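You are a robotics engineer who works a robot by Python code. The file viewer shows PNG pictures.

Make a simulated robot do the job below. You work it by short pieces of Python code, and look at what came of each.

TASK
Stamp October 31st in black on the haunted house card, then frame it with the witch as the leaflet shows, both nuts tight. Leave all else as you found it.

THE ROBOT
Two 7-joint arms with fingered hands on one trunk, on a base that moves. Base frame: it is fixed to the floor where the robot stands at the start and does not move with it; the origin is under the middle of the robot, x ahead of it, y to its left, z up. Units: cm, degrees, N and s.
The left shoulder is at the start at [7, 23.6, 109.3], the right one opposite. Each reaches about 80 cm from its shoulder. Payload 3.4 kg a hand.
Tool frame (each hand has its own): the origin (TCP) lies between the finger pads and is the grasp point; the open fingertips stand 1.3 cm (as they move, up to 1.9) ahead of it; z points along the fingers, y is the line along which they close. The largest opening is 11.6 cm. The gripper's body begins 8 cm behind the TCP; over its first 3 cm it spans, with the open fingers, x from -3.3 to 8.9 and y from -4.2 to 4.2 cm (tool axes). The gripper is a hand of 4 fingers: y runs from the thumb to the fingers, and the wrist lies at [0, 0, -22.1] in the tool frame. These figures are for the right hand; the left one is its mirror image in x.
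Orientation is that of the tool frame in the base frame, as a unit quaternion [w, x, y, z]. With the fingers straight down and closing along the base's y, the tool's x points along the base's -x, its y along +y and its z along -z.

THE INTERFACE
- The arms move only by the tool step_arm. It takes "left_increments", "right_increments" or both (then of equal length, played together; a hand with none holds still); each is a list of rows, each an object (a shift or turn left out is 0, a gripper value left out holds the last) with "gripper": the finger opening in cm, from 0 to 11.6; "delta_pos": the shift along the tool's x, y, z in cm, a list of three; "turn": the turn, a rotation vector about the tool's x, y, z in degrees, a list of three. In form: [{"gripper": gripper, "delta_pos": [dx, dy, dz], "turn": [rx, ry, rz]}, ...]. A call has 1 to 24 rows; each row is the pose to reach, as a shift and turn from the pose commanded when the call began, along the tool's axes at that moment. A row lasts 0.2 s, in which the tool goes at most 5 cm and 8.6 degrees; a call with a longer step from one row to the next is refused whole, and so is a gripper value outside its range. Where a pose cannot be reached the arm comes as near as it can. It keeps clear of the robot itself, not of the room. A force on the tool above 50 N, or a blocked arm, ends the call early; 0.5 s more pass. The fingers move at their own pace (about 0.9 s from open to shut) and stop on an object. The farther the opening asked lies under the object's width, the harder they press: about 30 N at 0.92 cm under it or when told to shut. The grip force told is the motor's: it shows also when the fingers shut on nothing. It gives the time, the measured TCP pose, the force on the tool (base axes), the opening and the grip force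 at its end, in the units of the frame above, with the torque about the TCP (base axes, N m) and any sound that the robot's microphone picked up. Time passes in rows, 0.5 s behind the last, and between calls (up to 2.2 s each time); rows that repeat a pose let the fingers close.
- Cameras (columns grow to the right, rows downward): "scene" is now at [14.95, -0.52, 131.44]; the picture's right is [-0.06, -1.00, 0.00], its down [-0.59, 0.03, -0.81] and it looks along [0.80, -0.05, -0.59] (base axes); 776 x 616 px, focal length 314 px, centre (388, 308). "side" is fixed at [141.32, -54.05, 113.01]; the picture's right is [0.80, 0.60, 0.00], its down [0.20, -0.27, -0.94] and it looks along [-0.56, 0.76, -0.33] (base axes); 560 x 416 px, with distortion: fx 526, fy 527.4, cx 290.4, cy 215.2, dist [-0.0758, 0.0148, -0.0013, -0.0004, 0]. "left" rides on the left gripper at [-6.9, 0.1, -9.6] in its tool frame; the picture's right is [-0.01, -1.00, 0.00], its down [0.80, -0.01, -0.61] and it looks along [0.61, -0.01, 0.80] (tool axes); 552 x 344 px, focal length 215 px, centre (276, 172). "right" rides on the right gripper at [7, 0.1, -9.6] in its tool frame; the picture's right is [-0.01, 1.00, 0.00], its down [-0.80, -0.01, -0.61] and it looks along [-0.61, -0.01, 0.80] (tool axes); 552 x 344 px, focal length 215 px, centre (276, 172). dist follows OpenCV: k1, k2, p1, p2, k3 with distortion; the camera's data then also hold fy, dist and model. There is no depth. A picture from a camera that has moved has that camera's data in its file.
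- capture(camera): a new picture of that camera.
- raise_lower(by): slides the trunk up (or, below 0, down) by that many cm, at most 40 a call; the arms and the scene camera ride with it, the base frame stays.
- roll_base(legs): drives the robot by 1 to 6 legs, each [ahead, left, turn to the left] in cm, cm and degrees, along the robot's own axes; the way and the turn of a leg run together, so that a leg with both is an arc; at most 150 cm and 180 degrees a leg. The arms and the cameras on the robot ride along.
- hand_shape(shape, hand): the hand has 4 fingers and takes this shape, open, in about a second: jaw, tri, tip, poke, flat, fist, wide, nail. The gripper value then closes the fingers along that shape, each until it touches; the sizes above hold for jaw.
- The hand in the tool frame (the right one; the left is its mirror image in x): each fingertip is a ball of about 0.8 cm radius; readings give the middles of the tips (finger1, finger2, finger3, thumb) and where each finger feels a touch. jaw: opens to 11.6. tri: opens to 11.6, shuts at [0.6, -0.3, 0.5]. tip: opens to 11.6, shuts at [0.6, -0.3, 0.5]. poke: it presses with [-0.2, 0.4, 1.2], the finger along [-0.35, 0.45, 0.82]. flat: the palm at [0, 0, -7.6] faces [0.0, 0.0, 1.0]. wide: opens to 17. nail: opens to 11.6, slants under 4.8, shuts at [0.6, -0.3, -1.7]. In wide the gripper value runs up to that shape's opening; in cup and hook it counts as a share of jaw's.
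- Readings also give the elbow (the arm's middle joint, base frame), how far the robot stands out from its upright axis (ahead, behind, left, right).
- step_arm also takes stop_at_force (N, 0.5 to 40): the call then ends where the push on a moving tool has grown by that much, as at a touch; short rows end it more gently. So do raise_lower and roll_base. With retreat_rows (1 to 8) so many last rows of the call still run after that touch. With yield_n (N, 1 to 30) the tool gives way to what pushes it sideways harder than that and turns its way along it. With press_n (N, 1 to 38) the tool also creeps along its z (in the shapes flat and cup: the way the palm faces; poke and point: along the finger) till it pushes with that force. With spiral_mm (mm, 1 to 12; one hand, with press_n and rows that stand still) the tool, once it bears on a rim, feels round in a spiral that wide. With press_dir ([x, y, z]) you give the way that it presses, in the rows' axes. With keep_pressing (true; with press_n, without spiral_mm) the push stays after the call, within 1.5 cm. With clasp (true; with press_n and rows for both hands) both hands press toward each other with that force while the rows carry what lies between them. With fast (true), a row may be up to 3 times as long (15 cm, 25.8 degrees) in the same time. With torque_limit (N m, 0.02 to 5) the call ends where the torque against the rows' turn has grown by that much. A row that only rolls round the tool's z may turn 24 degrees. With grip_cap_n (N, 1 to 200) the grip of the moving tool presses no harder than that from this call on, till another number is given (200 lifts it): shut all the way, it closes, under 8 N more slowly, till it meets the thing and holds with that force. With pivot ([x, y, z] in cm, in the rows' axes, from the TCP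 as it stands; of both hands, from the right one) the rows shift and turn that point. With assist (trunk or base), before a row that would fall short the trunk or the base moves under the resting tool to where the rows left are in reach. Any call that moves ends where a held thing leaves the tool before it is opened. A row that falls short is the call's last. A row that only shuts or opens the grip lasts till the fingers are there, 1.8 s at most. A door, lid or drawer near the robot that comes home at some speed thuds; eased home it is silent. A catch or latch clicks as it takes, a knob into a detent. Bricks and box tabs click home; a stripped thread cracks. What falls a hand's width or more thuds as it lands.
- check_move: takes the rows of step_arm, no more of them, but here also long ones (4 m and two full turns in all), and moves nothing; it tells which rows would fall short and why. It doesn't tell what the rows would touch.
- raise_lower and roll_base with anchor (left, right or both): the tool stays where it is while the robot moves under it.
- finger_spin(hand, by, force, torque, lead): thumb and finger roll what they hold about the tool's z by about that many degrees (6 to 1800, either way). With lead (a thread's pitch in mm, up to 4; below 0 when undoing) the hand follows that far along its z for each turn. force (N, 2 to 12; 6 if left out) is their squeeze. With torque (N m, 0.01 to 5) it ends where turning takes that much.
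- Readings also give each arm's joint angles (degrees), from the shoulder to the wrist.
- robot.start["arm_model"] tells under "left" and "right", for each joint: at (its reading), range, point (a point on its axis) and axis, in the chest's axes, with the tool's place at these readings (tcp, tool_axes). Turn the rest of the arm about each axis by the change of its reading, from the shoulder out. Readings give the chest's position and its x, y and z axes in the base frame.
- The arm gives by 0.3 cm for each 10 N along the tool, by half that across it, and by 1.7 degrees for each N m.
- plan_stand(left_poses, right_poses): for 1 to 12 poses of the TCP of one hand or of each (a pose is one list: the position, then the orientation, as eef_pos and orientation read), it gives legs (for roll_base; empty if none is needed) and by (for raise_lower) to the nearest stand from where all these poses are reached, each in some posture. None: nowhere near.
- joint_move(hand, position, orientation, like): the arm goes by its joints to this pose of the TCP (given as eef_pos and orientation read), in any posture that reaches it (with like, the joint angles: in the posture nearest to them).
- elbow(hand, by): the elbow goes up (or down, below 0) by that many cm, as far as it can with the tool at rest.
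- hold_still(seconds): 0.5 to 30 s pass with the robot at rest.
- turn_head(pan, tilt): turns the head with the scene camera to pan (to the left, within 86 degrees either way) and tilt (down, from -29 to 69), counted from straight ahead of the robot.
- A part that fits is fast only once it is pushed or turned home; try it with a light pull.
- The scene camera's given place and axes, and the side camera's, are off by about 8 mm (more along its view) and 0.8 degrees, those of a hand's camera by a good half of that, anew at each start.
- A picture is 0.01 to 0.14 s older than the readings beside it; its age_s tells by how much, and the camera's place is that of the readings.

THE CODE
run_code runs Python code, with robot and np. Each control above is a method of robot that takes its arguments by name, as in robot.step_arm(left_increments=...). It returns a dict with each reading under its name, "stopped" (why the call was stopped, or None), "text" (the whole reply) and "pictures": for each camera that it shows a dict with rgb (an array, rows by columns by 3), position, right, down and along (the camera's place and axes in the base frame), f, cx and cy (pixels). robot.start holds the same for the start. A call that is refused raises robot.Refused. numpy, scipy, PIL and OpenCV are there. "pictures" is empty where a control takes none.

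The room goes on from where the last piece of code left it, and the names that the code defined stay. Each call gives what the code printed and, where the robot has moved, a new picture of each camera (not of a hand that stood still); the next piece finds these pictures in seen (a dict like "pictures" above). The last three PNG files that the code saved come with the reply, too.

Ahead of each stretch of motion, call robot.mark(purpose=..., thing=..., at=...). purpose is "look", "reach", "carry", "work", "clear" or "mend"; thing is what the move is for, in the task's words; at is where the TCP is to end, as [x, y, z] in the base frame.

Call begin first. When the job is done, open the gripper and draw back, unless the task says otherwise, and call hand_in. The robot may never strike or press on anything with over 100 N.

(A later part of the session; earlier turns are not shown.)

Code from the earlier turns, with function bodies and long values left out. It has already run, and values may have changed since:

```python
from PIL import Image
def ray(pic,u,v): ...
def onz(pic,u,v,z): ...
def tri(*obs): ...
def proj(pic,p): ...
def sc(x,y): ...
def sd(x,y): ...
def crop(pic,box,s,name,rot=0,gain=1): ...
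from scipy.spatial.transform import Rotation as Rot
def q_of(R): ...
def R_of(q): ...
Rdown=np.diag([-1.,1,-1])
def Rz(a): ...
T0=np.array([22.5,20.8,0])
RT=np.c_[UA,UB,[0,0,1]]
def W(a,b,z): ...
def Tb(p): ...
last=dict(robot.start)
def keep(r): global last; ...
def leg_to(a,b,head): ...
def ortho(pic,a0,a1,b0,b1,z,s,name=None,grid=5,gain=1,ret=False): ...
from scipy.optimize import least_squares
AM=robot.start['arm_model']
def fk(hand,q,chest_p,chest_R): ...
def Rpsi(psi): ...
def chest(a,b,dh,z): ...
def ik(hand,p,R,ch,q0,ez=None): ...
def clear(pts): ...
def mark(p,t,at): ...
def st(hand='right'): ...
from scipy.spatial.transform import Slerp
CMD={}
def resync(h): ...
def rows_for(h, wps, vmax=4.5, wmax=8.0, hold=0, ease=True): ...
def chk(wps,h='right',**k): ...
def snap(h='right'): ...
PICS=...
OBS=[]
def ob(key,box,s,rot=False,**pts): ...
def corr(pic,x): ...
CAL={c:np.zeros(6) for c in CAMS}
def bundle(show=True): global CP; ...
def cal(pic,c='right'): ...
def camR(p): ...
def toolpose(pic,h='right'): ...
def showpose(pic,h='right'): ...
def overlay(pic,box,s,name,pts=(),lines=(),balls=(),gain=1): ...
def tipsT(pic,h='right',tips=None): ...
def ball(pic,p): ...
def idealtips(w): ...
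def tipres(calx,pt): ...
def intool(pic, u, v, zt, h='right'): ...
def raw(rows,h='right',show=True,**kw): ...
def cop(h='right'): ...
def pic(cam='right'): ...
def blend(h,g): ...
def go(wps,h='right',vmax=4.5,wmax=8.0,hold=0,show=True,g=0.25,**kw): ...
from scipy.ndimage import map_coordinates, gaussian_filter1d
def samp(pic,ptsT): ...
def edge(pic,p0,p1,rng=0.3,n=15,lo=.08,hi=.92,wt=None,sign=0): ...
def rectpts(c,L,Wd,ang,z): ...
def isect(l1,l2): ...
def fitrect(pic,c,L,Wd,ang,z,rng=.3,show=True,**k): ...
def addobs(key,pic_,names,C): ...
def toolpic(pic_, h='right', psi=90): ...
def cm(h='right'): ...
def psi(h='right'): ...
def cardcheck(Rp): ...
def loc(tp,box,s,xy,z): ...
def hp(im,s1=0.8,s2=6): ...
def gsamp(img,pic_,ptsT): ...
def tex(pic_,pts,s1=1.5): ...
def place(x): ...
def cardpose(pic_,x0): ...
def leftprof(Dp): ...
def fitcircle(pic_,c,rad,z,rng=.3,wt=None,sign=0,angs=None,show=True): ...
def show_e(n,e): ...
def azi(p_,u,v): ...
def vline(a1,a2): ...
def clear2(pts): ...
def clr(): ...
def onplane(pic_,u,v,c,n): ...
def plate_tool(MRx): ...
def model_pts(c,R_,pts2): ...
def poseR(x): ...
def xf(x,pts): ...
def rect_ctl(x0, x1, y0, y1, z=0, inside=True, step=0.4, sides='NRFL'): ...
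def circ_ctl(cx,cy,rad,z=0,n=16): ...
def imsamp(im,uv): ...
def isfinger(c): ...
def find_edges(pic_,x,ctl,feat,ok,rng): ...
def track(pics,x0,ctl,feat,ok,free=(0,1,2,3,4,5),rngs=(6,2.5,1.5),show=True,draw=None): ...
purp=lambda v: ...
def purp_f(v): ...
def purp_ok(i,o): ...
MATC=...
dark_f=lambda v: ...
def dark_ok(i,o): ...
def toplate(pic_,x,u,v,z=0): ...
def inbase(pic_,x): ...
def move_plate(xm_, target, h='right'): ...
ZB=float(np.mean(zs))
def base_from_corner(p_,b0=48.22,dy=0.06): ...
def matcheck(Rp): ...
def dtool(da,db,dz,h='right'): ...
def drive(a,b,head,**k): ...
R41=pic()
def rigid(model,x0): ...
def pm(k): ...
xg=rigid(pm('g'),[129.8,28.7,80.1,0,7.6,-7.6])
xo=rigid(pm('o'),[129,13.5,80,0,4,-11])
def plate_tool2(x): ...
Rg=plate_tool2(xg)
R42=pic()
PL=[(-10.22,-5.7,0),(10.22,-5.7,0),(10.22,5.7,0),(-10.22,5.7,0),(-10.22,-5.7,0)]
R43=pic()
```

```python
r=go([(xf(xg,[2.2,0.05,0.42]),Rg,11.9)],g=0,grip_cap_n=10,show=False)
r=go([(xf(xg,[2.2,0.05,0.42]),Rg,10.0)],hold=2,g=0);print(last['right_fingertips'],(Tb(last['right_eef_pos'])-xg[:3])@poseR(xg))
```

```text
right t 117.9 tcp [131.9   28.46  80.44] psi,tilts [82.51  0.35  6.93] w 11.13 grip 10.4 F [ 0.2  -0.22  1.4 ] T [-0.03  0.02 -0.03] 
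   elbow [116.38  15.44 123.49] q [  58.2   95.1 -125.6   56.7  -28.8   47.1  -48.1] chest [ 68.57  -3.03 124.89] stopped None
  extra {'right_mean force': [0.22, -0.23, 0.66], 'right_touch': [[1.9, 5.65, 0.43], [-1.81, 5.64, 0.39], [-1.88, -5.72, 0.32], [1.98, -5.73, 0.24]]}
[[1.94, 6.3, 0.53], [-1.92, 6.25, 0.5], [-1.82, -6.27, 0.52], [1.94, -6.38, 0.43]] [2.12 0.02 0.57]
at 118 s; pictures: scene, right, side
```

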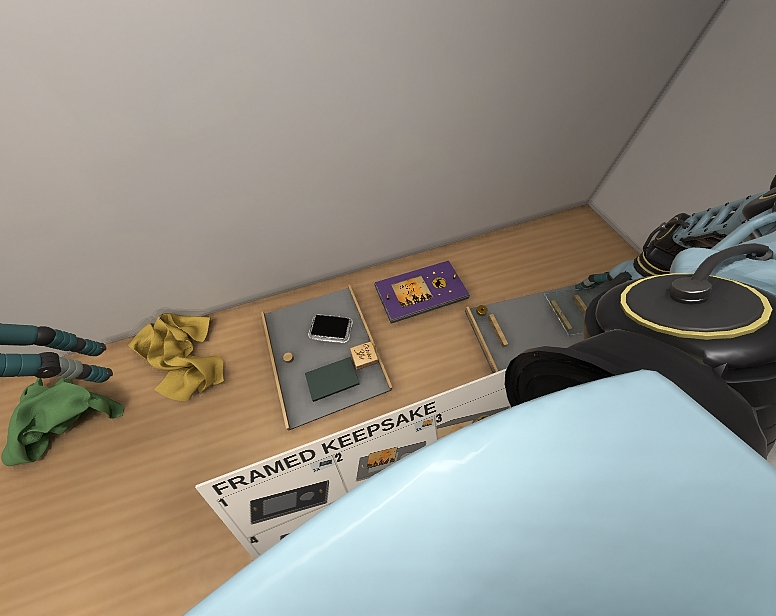

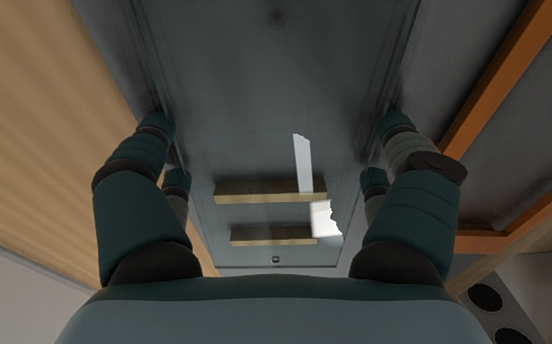

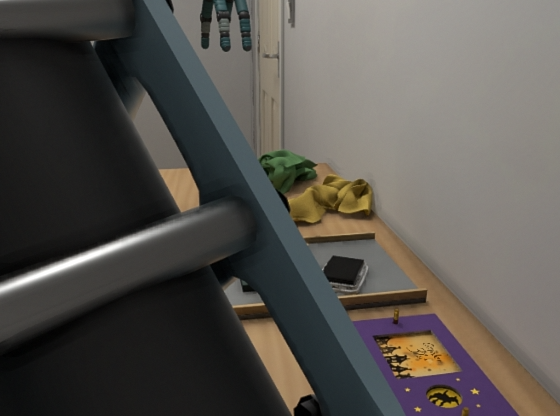

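```python
mark('carry','clear pane onto the two bolts',(96.5,48.2,82.6))
r=go([(xf(xg,[2.2,0.05,3.5]),Rg,None,1.0),((127,32,85.5),84,None,2.0),((99,47,85.5),90,None,3.0),((96.5,48.2,84.2),90,None,1.3)],wmax=5)
print(clr());R44=pic();showpose(R44)
crop(R44,(130,0,430,280),4,'a.png',gain=1.4)
```

```text
right t 122.4 tcp [96.31 48.15 84.39] psi,tilts [89.82 -0.26 -0.02] w 11.13 grip 10.2 F [ 0.21  0.06 -0.9 ] T [ 0.01 -0.04 -0.03] 
   elbow [111.9   24.78 119.08] q [  52.9   72.7  -78.4   95.7 -103.8   67.2   39.3] chest [ 68.48  -2.85 124.92] stopped None
  extra {'right_touch': [[1.92, 5.71, 0.44], [-1.94, 5.72, 0.49], [-1.9, -5.73, 0.5], [1.86, -5.74, 0.51]]}
leaflet 18.4 shelf 26.0
pic pose [96.46 48.12 84.42] [90.03 -0.27  0.13]
at 122 s; pictures: scene, right, side, a.png
```

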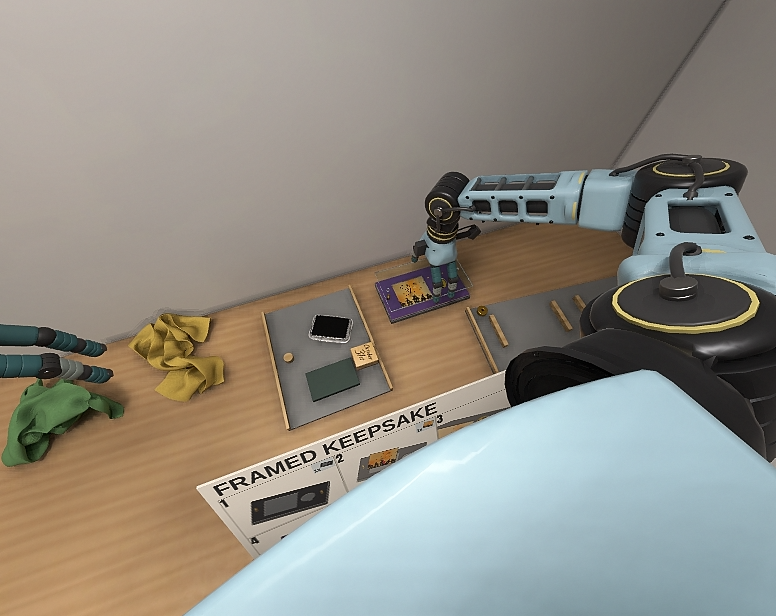

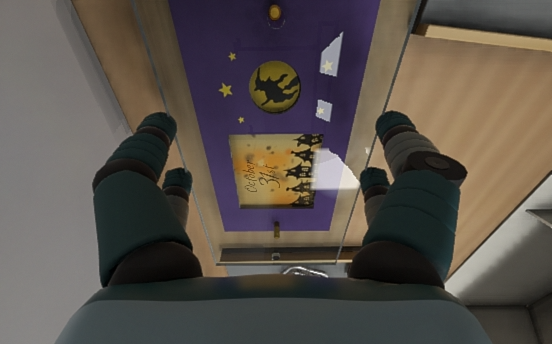

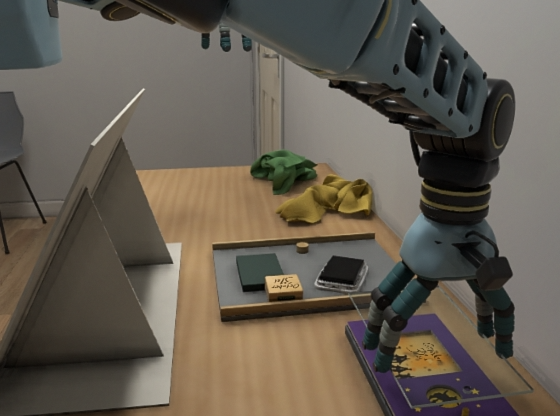

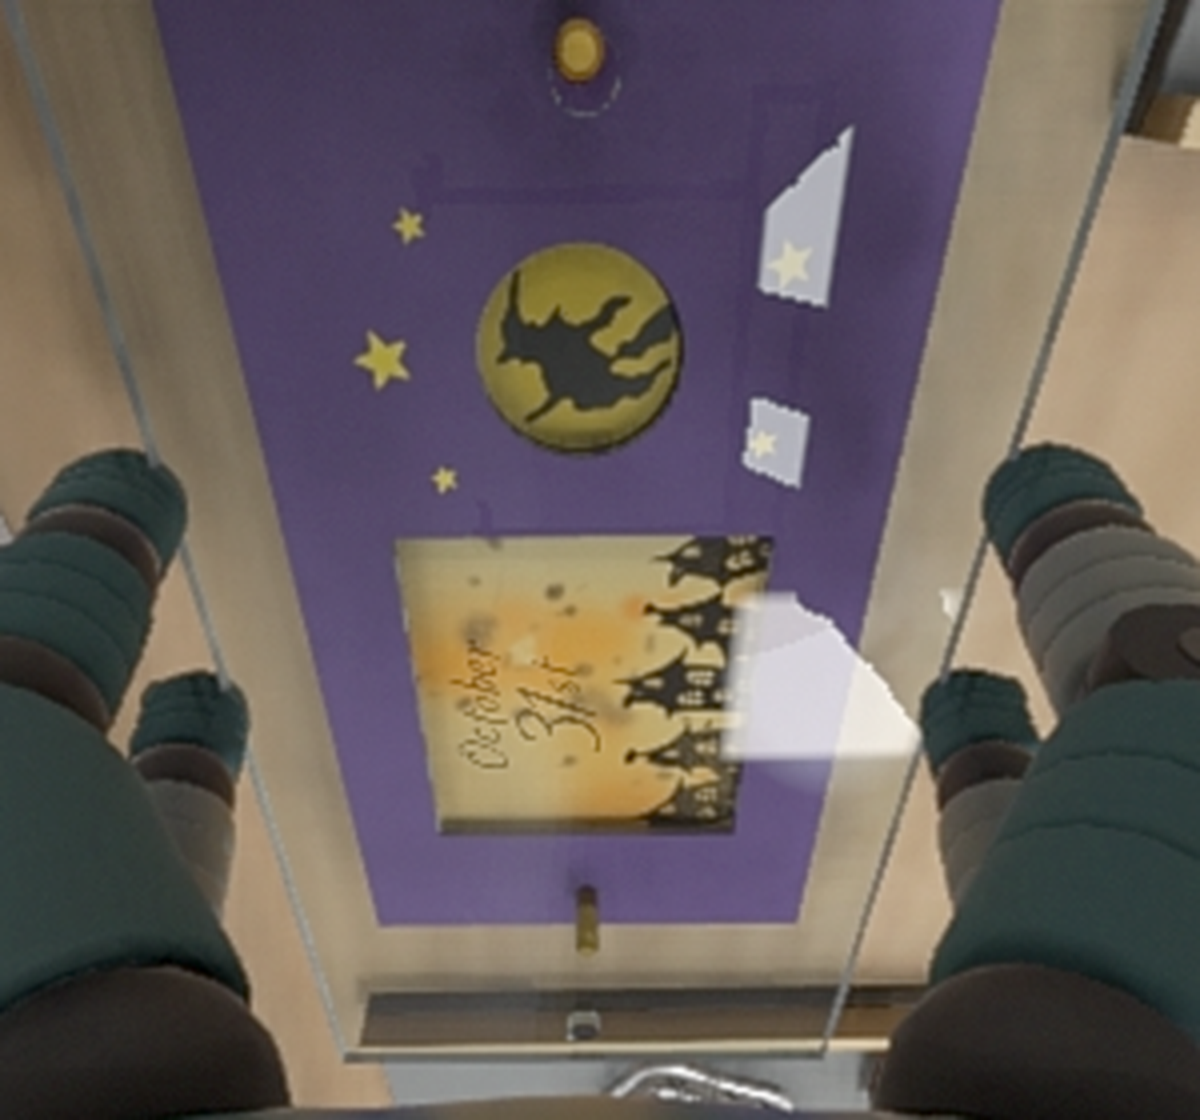

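```python
def panezoom(Rp,name='a.png'):
    a=(255*(Rp['rgb']/255.)**(1/1.5)).astype(np.uint8);I=Image.fromarray(a)
    im=Image.new('RGB',(1400,1000))
    im.paste(I.crop((255,0,295,40)).resize((600,600),Image.BICUBIC),(0,0))
    im.paste(I.crop((255,225,295,265)).resize((600,600),Image.BICUBIC),(620,0))
    im.paste(I.crop((205,235,345,275)).resize((1400,400),Image.BICUBIC),(0,600));im.save(name)
panezoom(R44)
def ridge(Rp,pts,rng=4):
    # centre of the grey edge line along picture rows
    out=[];im=Rp['rgb'].astype(float);f=im[...,2]-im[...,0]
    for u,v in pts:
        us=np.arange(u-rng,u+rng,.1);s=gaussian_filter1d(map_coordinates(f,[np.full(len(us),v-.5),us-.5],order=3),4);out.append((us[s.argmax()],v))
    return np.array(out)
vs=np.r_[np.arange(8,108,6),np.arange(195,258,6)]
eL=ridge(R44,[(132+(v-1.25)*(216.25-132)/263,v) for v in vs]);eR=ridge(R44,[(420.7+(v-1.25)*(336.25-420.7)/262.5,v) for v in vs])
for e in(eL,eR): c_=np.polyfit(e[:,1],e[:,0],1);print(c_,(e[:,0]-np.polyval(c_,e[:,1])).round(1))
xmat=track([cal(R44)],[94.33,48.2,79.75,0,0,-.1],MATC,purp_f,purp_ok,free=(0,1,2,5))
```

```text
[  0.32 132.26] [-0.1 -0.1  0.1 -0.   0.  -0.1 -0.2  0.2 -0.  -0.1  0.1  0.1  0.   0.   0.   0.1  0.2  0.  -0.  -0.   0.1 -0.1 -0.1  0.  -0.2 -0.1  0.1  0.1]
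[ -0.32 419.64] [ 0.4  1.  -0.2  0.1  0.6 -0.2 -0.4 -0.3 -0.4 -0.2 -0.2 -0.3 -0.3 -0.3 -0.1 -0.1 -0.   0.   0.   0.2  0.2  0.2  0.1  0.1  0.2  0.3 -0.8  0.2]
pose [94.34 48.15 79.8   0.    0.   -0.02] n 202 inl 172 mad 0.15
at 122 s; pictures: a.png
```

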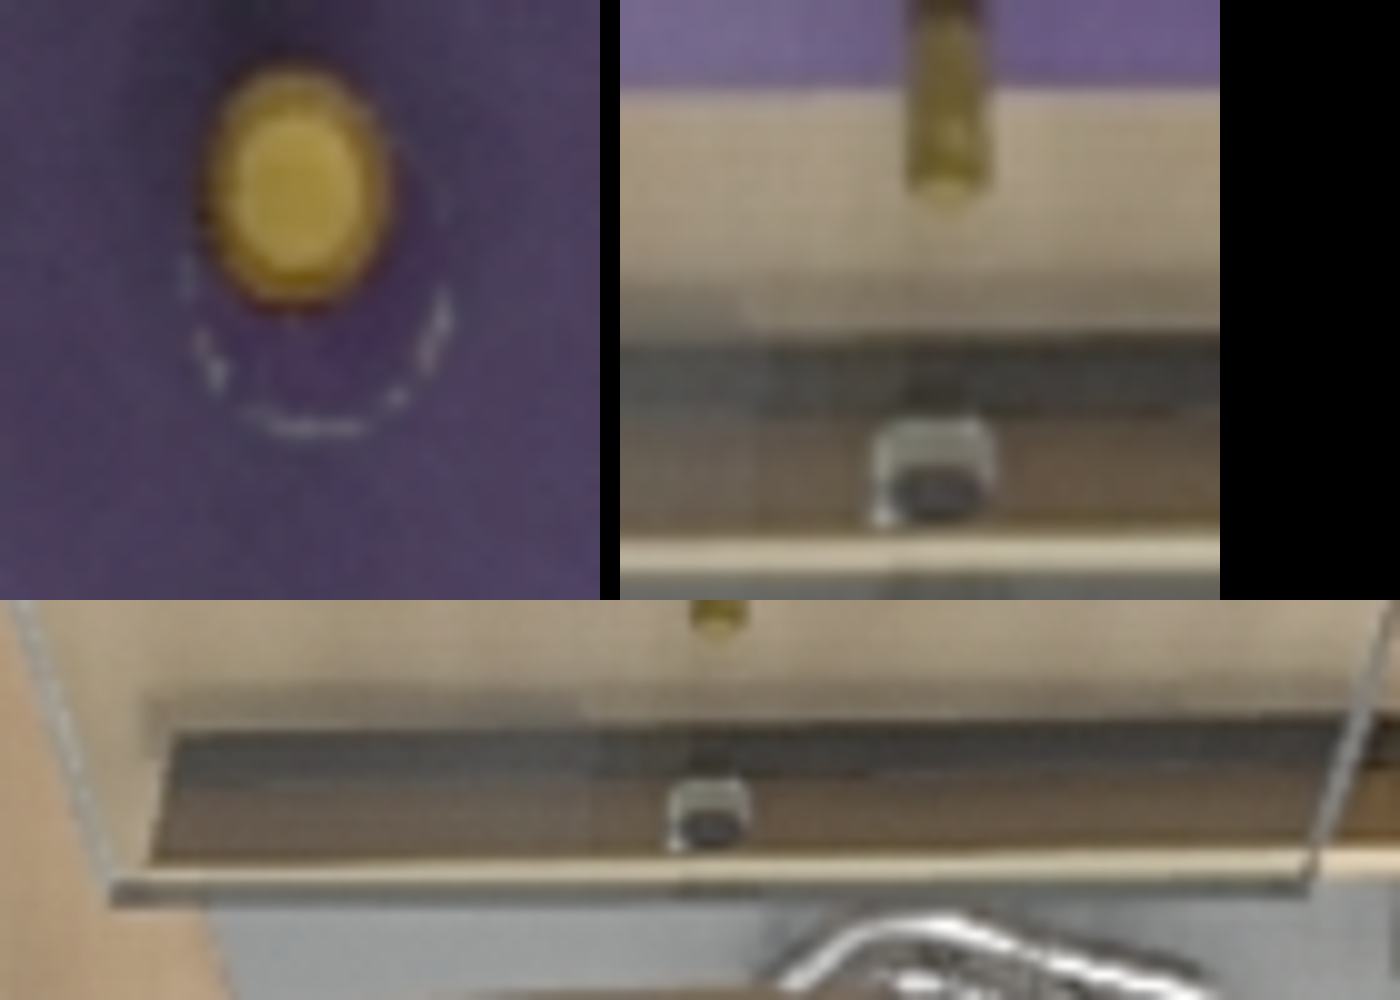

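```python
def linedist(p_,A,B,uv):
    a,b=proj(p_,T0+np.array([A,B])@RT.T);t=(b-a)/np.linalg.norm(b-a);return (uv-a)@np.array([t[1],-t[0]])
def panefit(p_,x0,hL,hR=(255+318/15,262/15),cor=((205+112/10,235+290/10),(205+1308/10,235+285/10))):
    def f(x):
        g=lambda q:proj(p_,T0+RT@xf(x,q))[0]
        return np.r_[linedist(p_,xf(x,[-10,5.7,0]),xf(x,[7,5.7,0]),eL),linedist(p_,xf(x,[-10,-5.7,0]),xf(x,[7,-5.7,0]),eR),
          3*(g([-8.92,0,0])-hL),2*(g([8.92,0,0])-hR),2*(g([-10.22,5.7,0])-cor[0]),2*(g([-10.22,-5.7,0])-cor[1])]
    s=least_squares(f,x0,loss='soft_l1',f_scale=.3);print('pane mid-plane',s.x,s.fun[-8:]);return s.x
xp=panefit(cal(R44),[94.3,48.1,83.8,0,-1,0],(255+(934-620)/15,225+470/15))
p_=cal(R44);ZT=ZB+2.2
bR=Tb(onz(p_,255+296/15,190/15,ZT));bL=Tb(onz(p_,255+(947-620)/15,225+193/15,ZT))
print('bolts seen',bR,bL,'from mat',xf(xmat,[8.92,0,0]),xf(xmat,[-8.92,0,0]))
print('holes',xf(xp,[8.92,0,0]),xf(xp,[-8.92,0,0]))
```

```text
pane mid-plane [94.22 48.14 83.62  0.34 -0.38 -0.65] [-0.07 -0.37  0.03  0.07 -0.    0.01 -0.72 -0.11]
bolts seen [103.28  48.1   81.69] [85.47 48.15 81.69] from mat [103.26  48.15  79.8 ] [85.42 48.15 79.8 ]
holes [103.14  48.04  83.68] [85.31 48.24 83.56]
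at 122 s; pictures: none, as the robot has not moved
```

```python
def hold_rel(Rp,x):
    p,Rt=toolpose(Rp);return Rt.T@(W(*x[:3])-p),Rt.T@RT@poseR(x)
def held_pose(Rp,rel):
    p,Rt=toolpose(Rp);e=Rot.from_matrix(RT.T@Rt@rel[1]).as_euler('ZYX',degrees=True);return np.r_[Tb(p+Rt@rel[0]),e[::-1]]
REL=hold_rel(R44,xp)
p,Rn=move_plate(xp,np.array([94.36,48.14,82.15,0,0,-0.12]))
r=go([(p,Rn,None)],vmax=.5,g=0)
def panecheck(Rp):
    x=held_pose(Rp,REL);xmat=track([cal(Rp)],[94.33,48.2,79.78,0,0,-.1],MATC,purp_f,purp_ok,free=(0,1,2,5),show=False)
    print('pane',x,'mat',xmat);print(' right',xf(x,[8.92,0,0])-xf(xmat,[8.94,-.04,1.9]),'left',xf(x,[-8.92,0,0])-xf(xmat,[-8.88,0,1.9]));return x,xmat
R45=pic();panecheck(R45);panezoom(R45)
```

```text
right t 123.6 tcp [96.43 48.22 82.79] psi,tilts [90.29  0.42  0.45] w 11.13 grip 10.2 F [-0.37 -0.34 -1.3 ] T [ 0.01 -0.01 -0.01] 
   elbow [111.41  24.86 118.16] q [  51.7   71.1  -78.9   93.  -103.7   65.6   37.9] chest [ 68.5   -2.88 124.92] stopped None
  extra {'right_touch': [[1.93, 5.69, 0.45], [-1.87, 5.63, 0.51], [-1.96, -5.64, 0.46], [1.93, -5.63, 0.53]]}
pane [94.18 48.1  82.1  -0.28 -0.02 -0.3 ] mat [94.18 48.15 79.82  0.    0.   -0.08]
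 right [-0.02 -0.05  0.39] left [-0.04 -0.02  0.38]
at 124 s; pictures: scene, right, side, a.png
```

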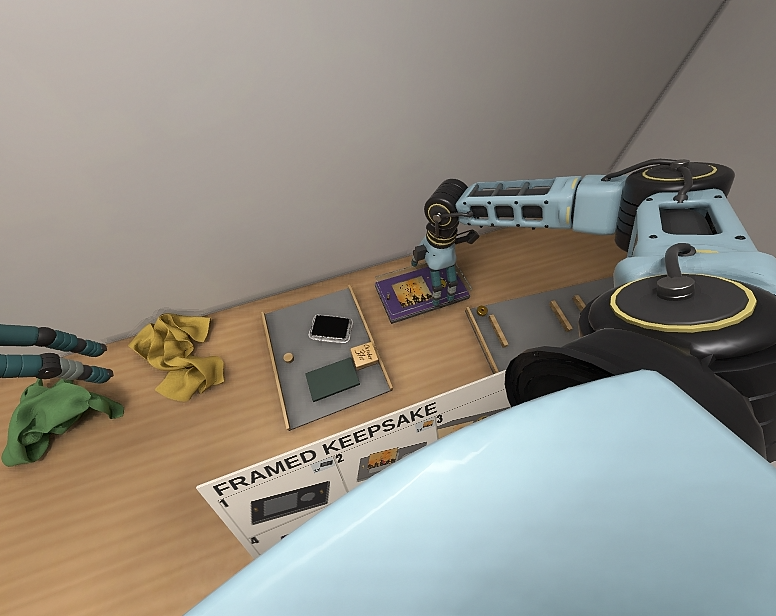

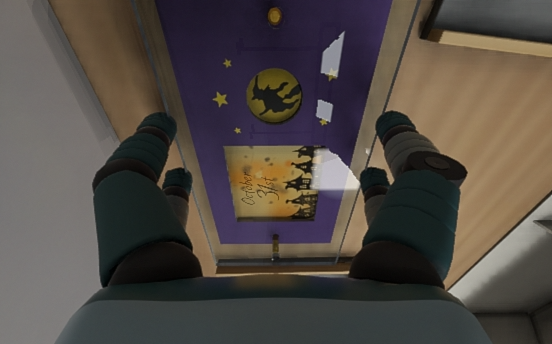

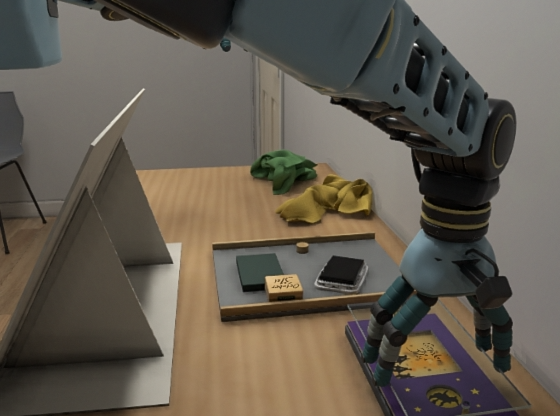

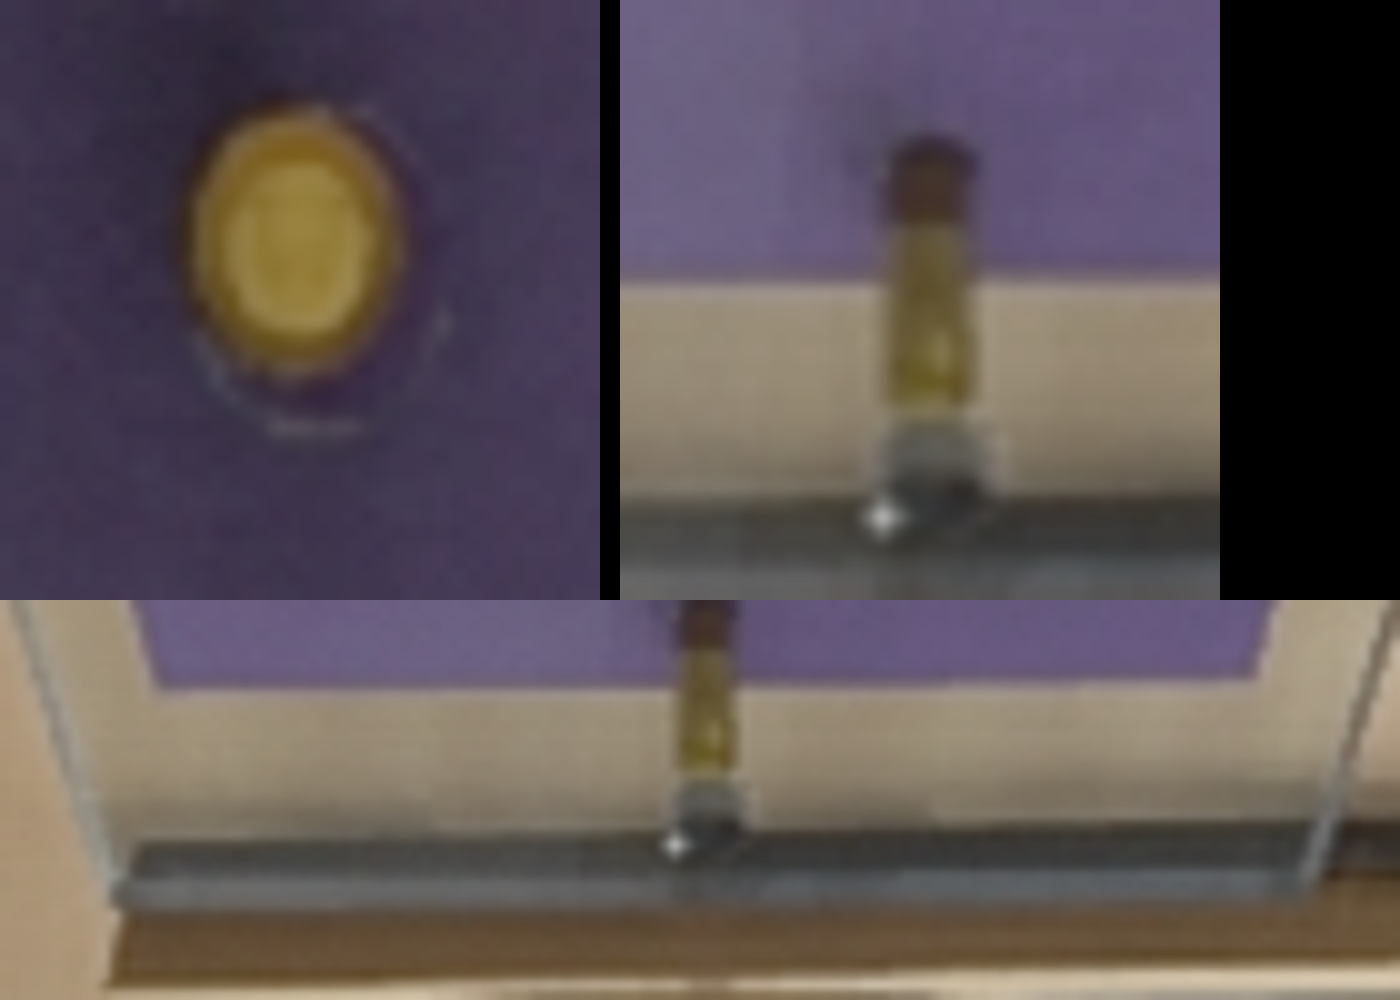

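```python
r=raw([dict(delta_pos=dtool(.03,.04,-z)) for z in (.15,.3,.45,.6,.8,1.05,1.35,1.7)],stop_at_force=3.0)
R46=pic();panecheck(R46);panezoom(R46)
```

```text
right t 125.7 tcp [96.58 48.25 81.06] psi,tilts [90.29  0.42  0.45] w 11.13 grip 10.2 F [-0.46  0.94 -1.3 ] T [0.02 0.03 0.  ] 
   elbow [111.07  25.31 117.24] q [  50.4   69.2  -79.4   90.2 -104.3   63.6   37.2] chest [ 68.5   -2.89 124.92] stopped None
  extra {'right_touch': [[1.94, 5.78, 0.5], [-1.91, 5.66, 0.46], [-1.88, -5.75, 0.55], [1.83, -5.69, 0.48]]}
pane [94.2  48.37 80.26 -0.25 -0.08 -0.22] mat [94.18 48.32 79.73  0.    0.   -0.03]
 right [ 0.    0.06 -1.36] left [-0.02  0.08 -1.38]
at 126 s; pictures: scene, right, side, a.png
```

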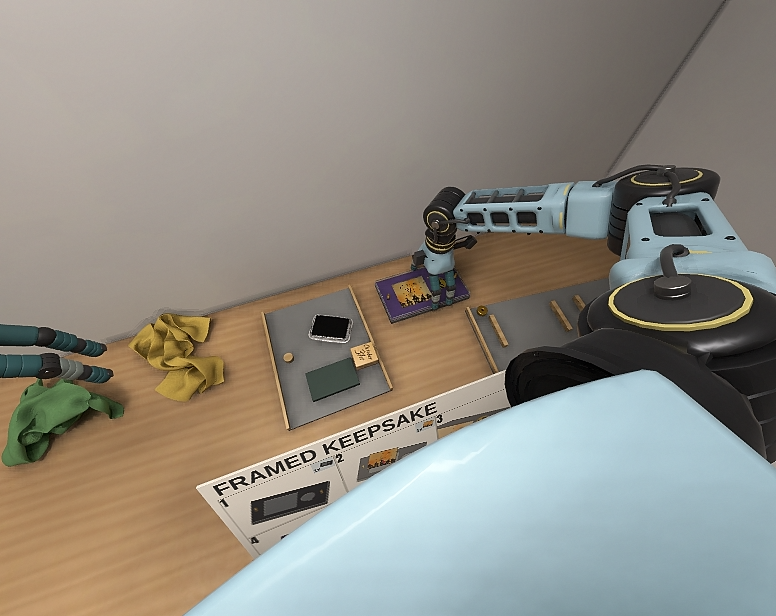

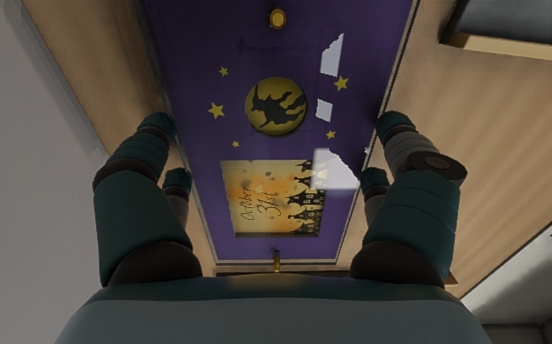

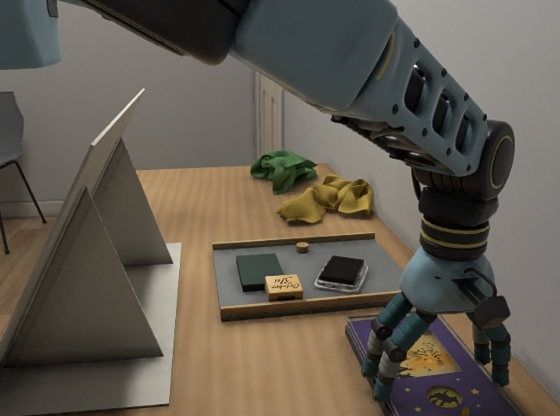

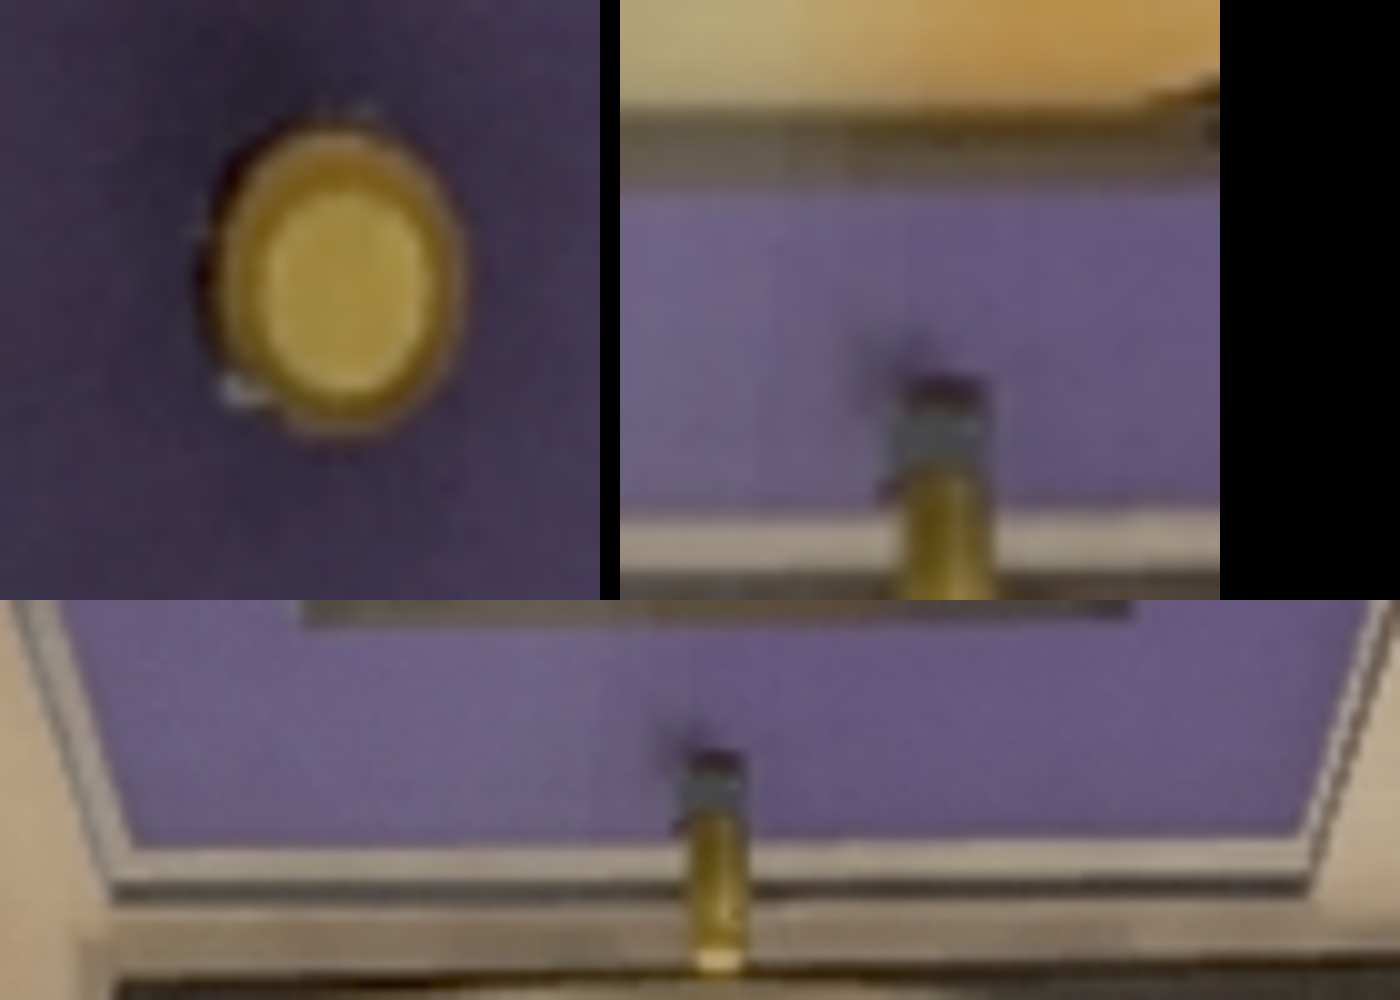

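```python
r=raw([dict(delta_pos=dtool(0,-.04,-.22))],show=False)
mark('clear','clear pane',(96.5,48.2,85))
r=raw([dict(gripper=13.3),dict(gripper=13.3),dict(gripper=13.3,delta_pos=[0,0,-1.6]),dict(gripper=13.3,delta_pos=[0,0,-4.2])])
R47=pic();panezoom(R47)
CMD['right']=[np.array(last['right_eef_pos']),RT@Rot.from_euler('ZYX',[90.3,0.3,0.35],degrees=True).as_matrix()@Rz(90)@Rdown,13.3]
def emu(wps,q=None,ch=None,p0=None,R0=None,n=12):
    q=np.array(last['right_joint angles']) if q is None else q
    ch=(np.array(last['chest position']),np.array(last['chest axes']).T) if ch is None else ch
    p0,R0,_=fk('right',q,*ch);lo,hi=np.array(AM['right']['range']).T
    for p,R in wps:
        p=W(*p);R=Rpsi(R) if np.isscalar(R) else R;sl=Slerp([0,1],Rot.from_matrix([R0,R]));m=99
        for t in np.arange(1,n+1)/n:
            q,e,pts=ik('right',p0+(p-p0)*t,sl(t).as_matrix(),ch,q);m=min(m,clear2(pts))
        p0,R0=p,R;print('  ->',Tb(p),'err %.1f'%e,'elbow',Tb(pts[3]),'min shelf',m,'leaflet %.0f'%clear(pts),q.round())
    return q
print('check against the pane reach');emu([((132.3,28.3,83),plate_tool2(xg))])
Ro=plate_tool2(xo)
for dz in (0,9):
    print('trunk +',dz);ch=(np.array(last['chest position'])+[0,0,dz],np.array(last['chest axes']).T)
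    emu([((126,22,88),82),(xf(xo,[2.2,0,6]),Ro),(xf(xo,[2.2,0,.5]),Ro)],ch=ch)
```

```text
extra {'right_touch': [[1.96, 5.73, 0.53], [-1.9, 5.67, 0.53], [-1.89, -5.73, 0.52], [1.95, -5.8, 0.5]]}
right t 128.6 tcp [96.36 48.3  85.14] psi,tilts [90.08  0.19  0.17] w 13.28 grip 0.0 F [ 0.49 -0.23  0.1 ] T [-0.04  0.01  0.01] 
   elbow [112.14  24.35 119.16] q [  53.1   72.8  -77.1   95.7 -102.9   68.8   38.3] chest [ 68.5   -2.88 124.91] stopped None
check against the pane reach
  -> [132.3  28.3  83. ] err 0.0 elbow [116.77  14.31 125.06] min shelf 14.7 leaflet 22 [  52.   99. -115.   60.  -34.   50.  -46.]
trunk + 0
  -> [126.  22.  88.] err 0.0 elbow [115.56   4.15 132.53] min shelf 7.2 leaflet 22 [  53.  126. -108.  101.  -71.   41.  -15.]
  -> [131.64  12.57  85.89] err 0.0 elbow [115.14  -0.   129.11] min shelf 3.9 leaflet 22 [  69.  131. -125.   84.  -59.   46.  -41.]
  -> [131.24  12.61  80.4 ] err 0.0 elbow [116.02   1.62 125.48] min shelf 4.0 leaflet 22 [  79.  125. -138.   77.  -57.   41.  -43.]
trunk + 9
  -> [126.  22.  88.] err 0.0 elbow [117.    10.54 136.92] min shelf 12.0 leaflet 31 [  50.  109. -120.   89.  -60.   25.  -20.]
  -> [131.64  12.57  85.89] err 0.0 elbow [116.99  12.8  133.75] min shelf 8.5 leaflet 30 [  51.   99. -147.   69.   12.   31.  -83.]
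  -> [131.24  12.61  80.4 ] err 0.0 elbow [115.05  17.37 126.73] min shelf 13.3 leaflet 27 [  29.   79. -146.   57.   51.   38. -100.]
at 129 s; pictures: scene, right, side, a.png
```

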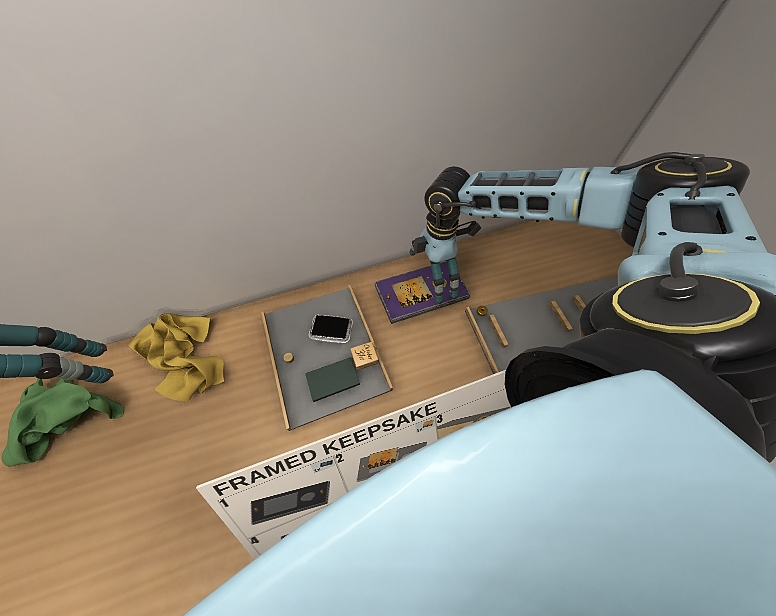

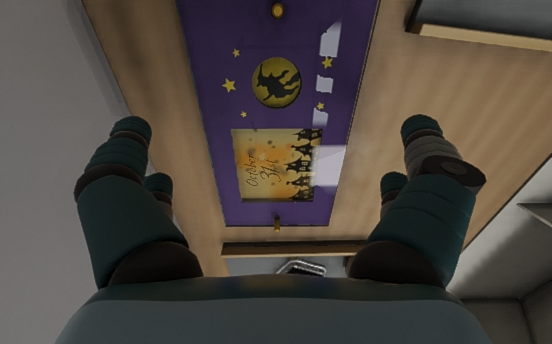

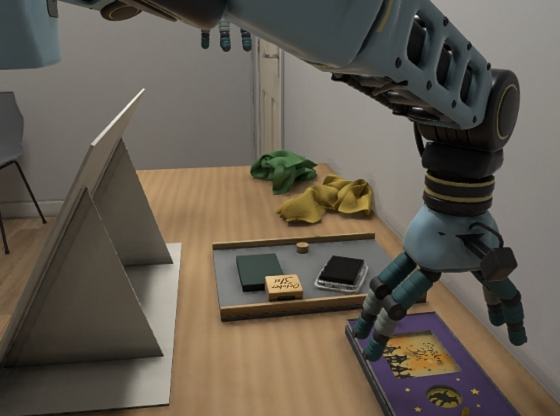

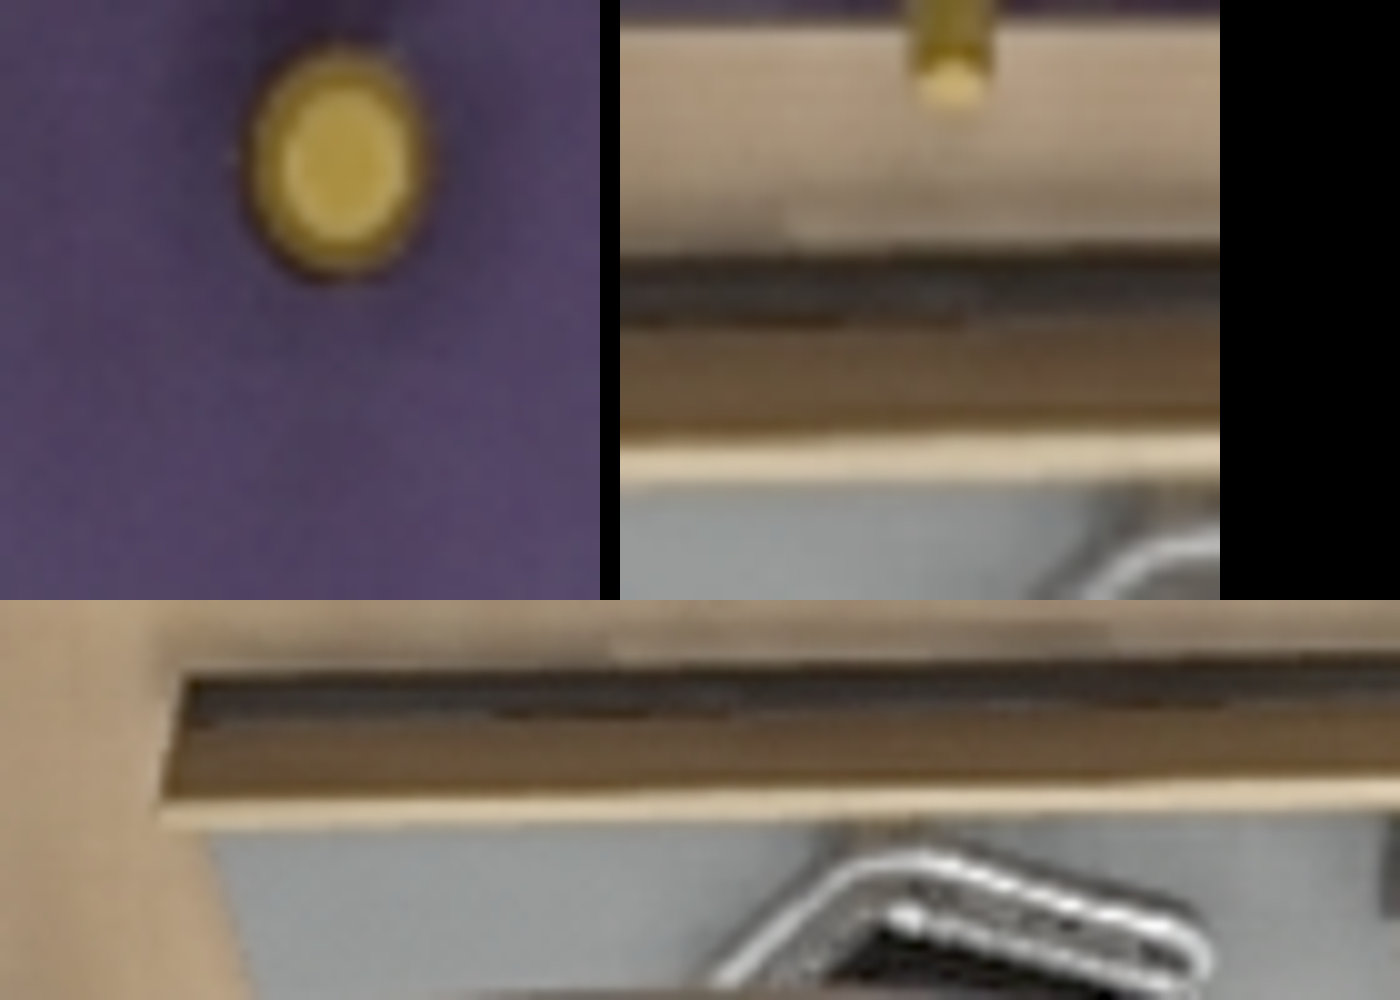

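```python
chR=np.array(last['chest axes']).T;chp=np.array(last['chest position'])
for da,dz in ((0,11),(0,13),(-4,6),(-4,9),(-7,0),(-7,4)):
    print('base',da,'trunk +',dz);ch=(chp+RT@np.array([da,0,dz]),chR)
    emu([((128,24,86.5),82),(xf(xo,[2.2,0,4]),Ro),(xf(xo,[2.2,0,.5]),Ro),(xf(xo,[2.2,0,3.5]),Ro),((128,26,85),84),((96.5,48.2,83),90)],ch=ch,n=8)
```

```text
base 0 trunk + 11
  -> [128.   24.   86.5] err 0.0 elbow [116.67  14.82 135.41] min shelf 16.0 leaflet 32 [  46.   97. -121.   75.  -38.   24.  -36.]
  -> [131.49  12.58  83.89] err 0.0 elbow [115.63  16.92 130.53] min shelf 13.3 leaflet 30 [  33.   83. -147.   60.   45.   37.  -99.]
  -> [131.24  12.61  80.4 ] err 0.0 elbow [114.15  17.33 126.05] min shelf 13.3 leaflet 27 [  22.   73. -144.   50.   57.   40. -100.]
  -> [131.46  12.59  83.4 ] err 0.0 elbow [115.44  17.09 129.89] min shelf 13.3 leaflet 30 [  31.   82. -146.   59.   47.   37.  -99.]
  -> [128.  26.  85.] err 0.0 elbow [116.2   16.45 133.57] min shelf 15.0 leaflet 32 [  53.   92. -129.   70.  -34.   25.  -39.]
  -> [96.5 48.2 83. ] err 0.0 elbow [106.17  29.87 127.5 ] min shelf 18.1 leaflet 25 [  66.   55. -115.   73.  -91.   43.   36.]
base 0 trunk + 13
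  -> [128.   24.   86.5] err 0.0 elbow [116.22  16.41 135.71] min shelf 17.0 leaflet 32 [  35.   92. -116.   71.  -26.   22.  -44.]
  -> [131.49  12.58  83.89] err 0.0 elbow [115.38  15.99 130.5 ] min shelf 13.3 leaflet 31 [  11.   80. -122.   54.   41.   36.  -96.]
  -> [131.24  12.61  80.4 ] err 0.0 elbow [113.87  15.32 126.16] min shelf 13.3 leaflet 28 [   5.   70. -122.   42.   46.   39.  -93.]
  -> [131.46  12.59  83.4 ] err 0.0 elbow [115.21  15.96 129.92] min shelf 13.3 leaflet 31 [  10.   79. -122.   53.   42.   37.  -96.]
  -> [128.  26.  85.] err 0.0 elbow [115.55  17.9  133.76] min shelf 15.0 leaflet 31 [  42.   86. -123.   65.  -22.   24.  -47.]
  -> [96.5 48.2 83. ] err 0.0 elbow [104.73  30.6  128.63] min shelf 19.7 leaflet 25 [  65.   51. -120.   68.  -87.   39.   34.]
base -4 trunk + 6
  -> [128.   24.   86.5] err 0.0 elbow [113.08  11.65 132.18] min shelf 14.7 leaflet 28 [  57.  105. -123.   72.  -46.   36.  -36.]
  -> [131.49  12.58  83.89] err 0.0 elbow [112.39  15.47 128.12] min shelf 12.4 leaflet 26 [  37.   90. -147.   56.   33.   43.  -91.]
  -> [131.24  12.61  80.4 ] err 0.0 elbow [111.19  16.68 123.5 ] min shelf 13.3 leaflet 23 [  23.   78. -146.   47.   51.   47.  -95.]
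  -> [131.46  12.59  83.4 ] err 0.0 elbow [112.25  15.79 127.47] min shelf 13.3 leaflet 26 [  33.   88. -145.   55.   36.   44.  -93.]
  -> [128.  26.  85.] err 0.0 elbow [112.57  15.3  131.15] min shelf 15.0 leaflet 27 [  33.   98. -107.   67.  -31.   33.  -45.]
  -> [96.5 48.2 83. ] err 0.0 elbow [106.65  25.06 122.2 ] min shelf 18.2 leaflet 21 [  46.   68.  -80.   81. -102.   57.   30.]
base -4 trunk + 9
  -> [128.   24.   86.5] err 0.0 elbow [112.71  14.58 133.27] min shelf 16.7 leaflet 30 [  50.   97. -126.   67.  -30.   31.  -46.]
  -> [131.49  12.58  83.89] err 0.0 elbow [111.32  16.58 126.88] min shelf 13.3 leaflet 26 [  23.   79. -146.   48.   49.   47.  -95.]
  -> [131.24  12.61  80.4 ] err 0.0 elbow [109.88  15.52 122.28] min shelf 13.3 leaflet 23 [  10.   69. -143.   35.   59.   51.  -93.]
  -> [131.46  12.59  83.4 ] err 0.0 elbow [111.15  16.55 126.24] min shelf 13.3 leaflet 26 [  21.   78. -145.   46.   51.   48.  -95.]
  -> [128.  26.  85.] err 0.0 elbow [112.16  16.56 131.41] min shelf 15.0 leaflet 29 [  55.   91. -132.   61.  -24.   32.  -50.]
  -> [96.5 48.2 83. ] err 0.0 elbow [104.47  28.34 126.85] min shelf 19.1 leaflet 24 [  67.   62. -114.   75.  -90.   44.   30.]
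base -7 trunk + 0
  -> [128.   24.   86.5] err 0.0 elbow [110.02   8.56 127.8 ] min shelf 14.1 leaflet 22 [  61.  113. -115.   71.  -55.   48.  -36.]
  -> [131.49  12.58  83.89] err 0.0 elbow [109.81   5.01 124.17] min shelf 8.9 leaflet 22 [  82.  117. -141.   54.  -42.   53.  -58.]
  -> [131.24  12.61  80.4 ] err 0.0 elbow [109.19   4.19 119.82] min shelf 8.6 leaflet 21 [ 102.  121. -147.   48.  -57.   56.  -56.]
  -> [131.46  12.59  83.4 ] err 0.0 elbow [109.32   3.22 122.21] min shelf 7.9 leaflet 22 [  92.  122. -138.   54.  -57.   57.  -54.]
  -> [128.  26.  85.] err 0.0 elbow [110.16   8.37 124.45] min shelf 8.8 leaflet 22 [  81.  112. -125.   67.  -66.   53.  -33.]
  -> [96.5 48.2 83. ] err 0.0 elbow [105.6   24.45 121.94] min shelf 14.2 leaflet 19 [  78.   76. -112.   88.  -92.   57.   27.]
base -7 trunk + 4
  -> [128.   24.   86.5] err 0.0 elbow [110.11  11.44 129.88] min shelf 16.2 leaflet 26 [  61.  105. -124.   65.  -43.   42.  -42.]
  -> [131.49  12.58  83.89] err 0.0 elbow [109.08  15.83 124.4 ] min shelf 13.3 leaflet 23 [  26.   85. -147.   45.   43.   53.  -92.]
  -> [131.24  12.61  80.4 ] err 0.0 elbow [107.96  15.44 119.82] min shelf 13.3 leaflet 19 [  11.   75. -145.   35.   57.   57.  -91.]
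  -> [131.46  12.59  83.4 ] err 0.0 elbow [108.94  15.91 123.76] min shelf 13.3 leaflet 22 [  23.   84. -146.   44.   45.   53.  -92.]
  -> [128.  26.  85.] err 0.0 elbow [109.57  15.31 128.94] min shelf 15.0 leaflet 25 [  35.   97. -108.   60.  -27.   39.  -50.]
  -> [96.5 48.2 83. ] err 0.0 elbow [104.93  23.94 121.56] min shelf 19.5 leaflet 19 [  46.   72.  -78.   82. -100.   58.   25.]
at 129 s; pictures: none, as the robot has not moved
```

```python
mark('reach','orange frame front',xf(xo,[2.2,0,.5]))
r=keep(robot.raise_lower(by=12));CMD['right'][0]=CMD['right'][0]+[0,0,12];blend('right',.5)
r=go([((127,25,87),82,13.3),((130,18,85.3),Ro,13.3,3)],grip_cap_n=200);print(clr())
emu([(xf(xo,[2.2,0,3.5]),Ro),(xf(xo,[2.2,0,.5]),Ro)])
R48=pic()
```

```text
right t 133.7 tcp [129.91  18.18  85.46] psi,tilts [79.47  0.27  4.1 ] w 13.26 grip 0.0 F [ 0.2  -0.22 -0.3 ] T [-0.02 -0.01 -0.02] 
   elbow [115.99  16.28 133.97] q [  38.2   90.3 -132.6   65.7   12.3   28.9  -76.4] chest [ 68.58  -2.95 136.67] stopped None
leaflet 32.2 shelf 17.3
  -> [131.46  12.59  83.4 ] err 0.0 elbow [115.49  16.59 130.02] min shelf 13.3 leaflet 30 [  22.   81. -135.   57.   45.   37.  -98.]
  -> [131.24  12.61  80.4 ] err 0.0 elbow [114.26  16.49 126.29] min shelf 13.3 leaflet 28 [  15.   73. -134.   48.   52.   39.  -97.]
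at 134 s; pictures: scene, right, left, side
```

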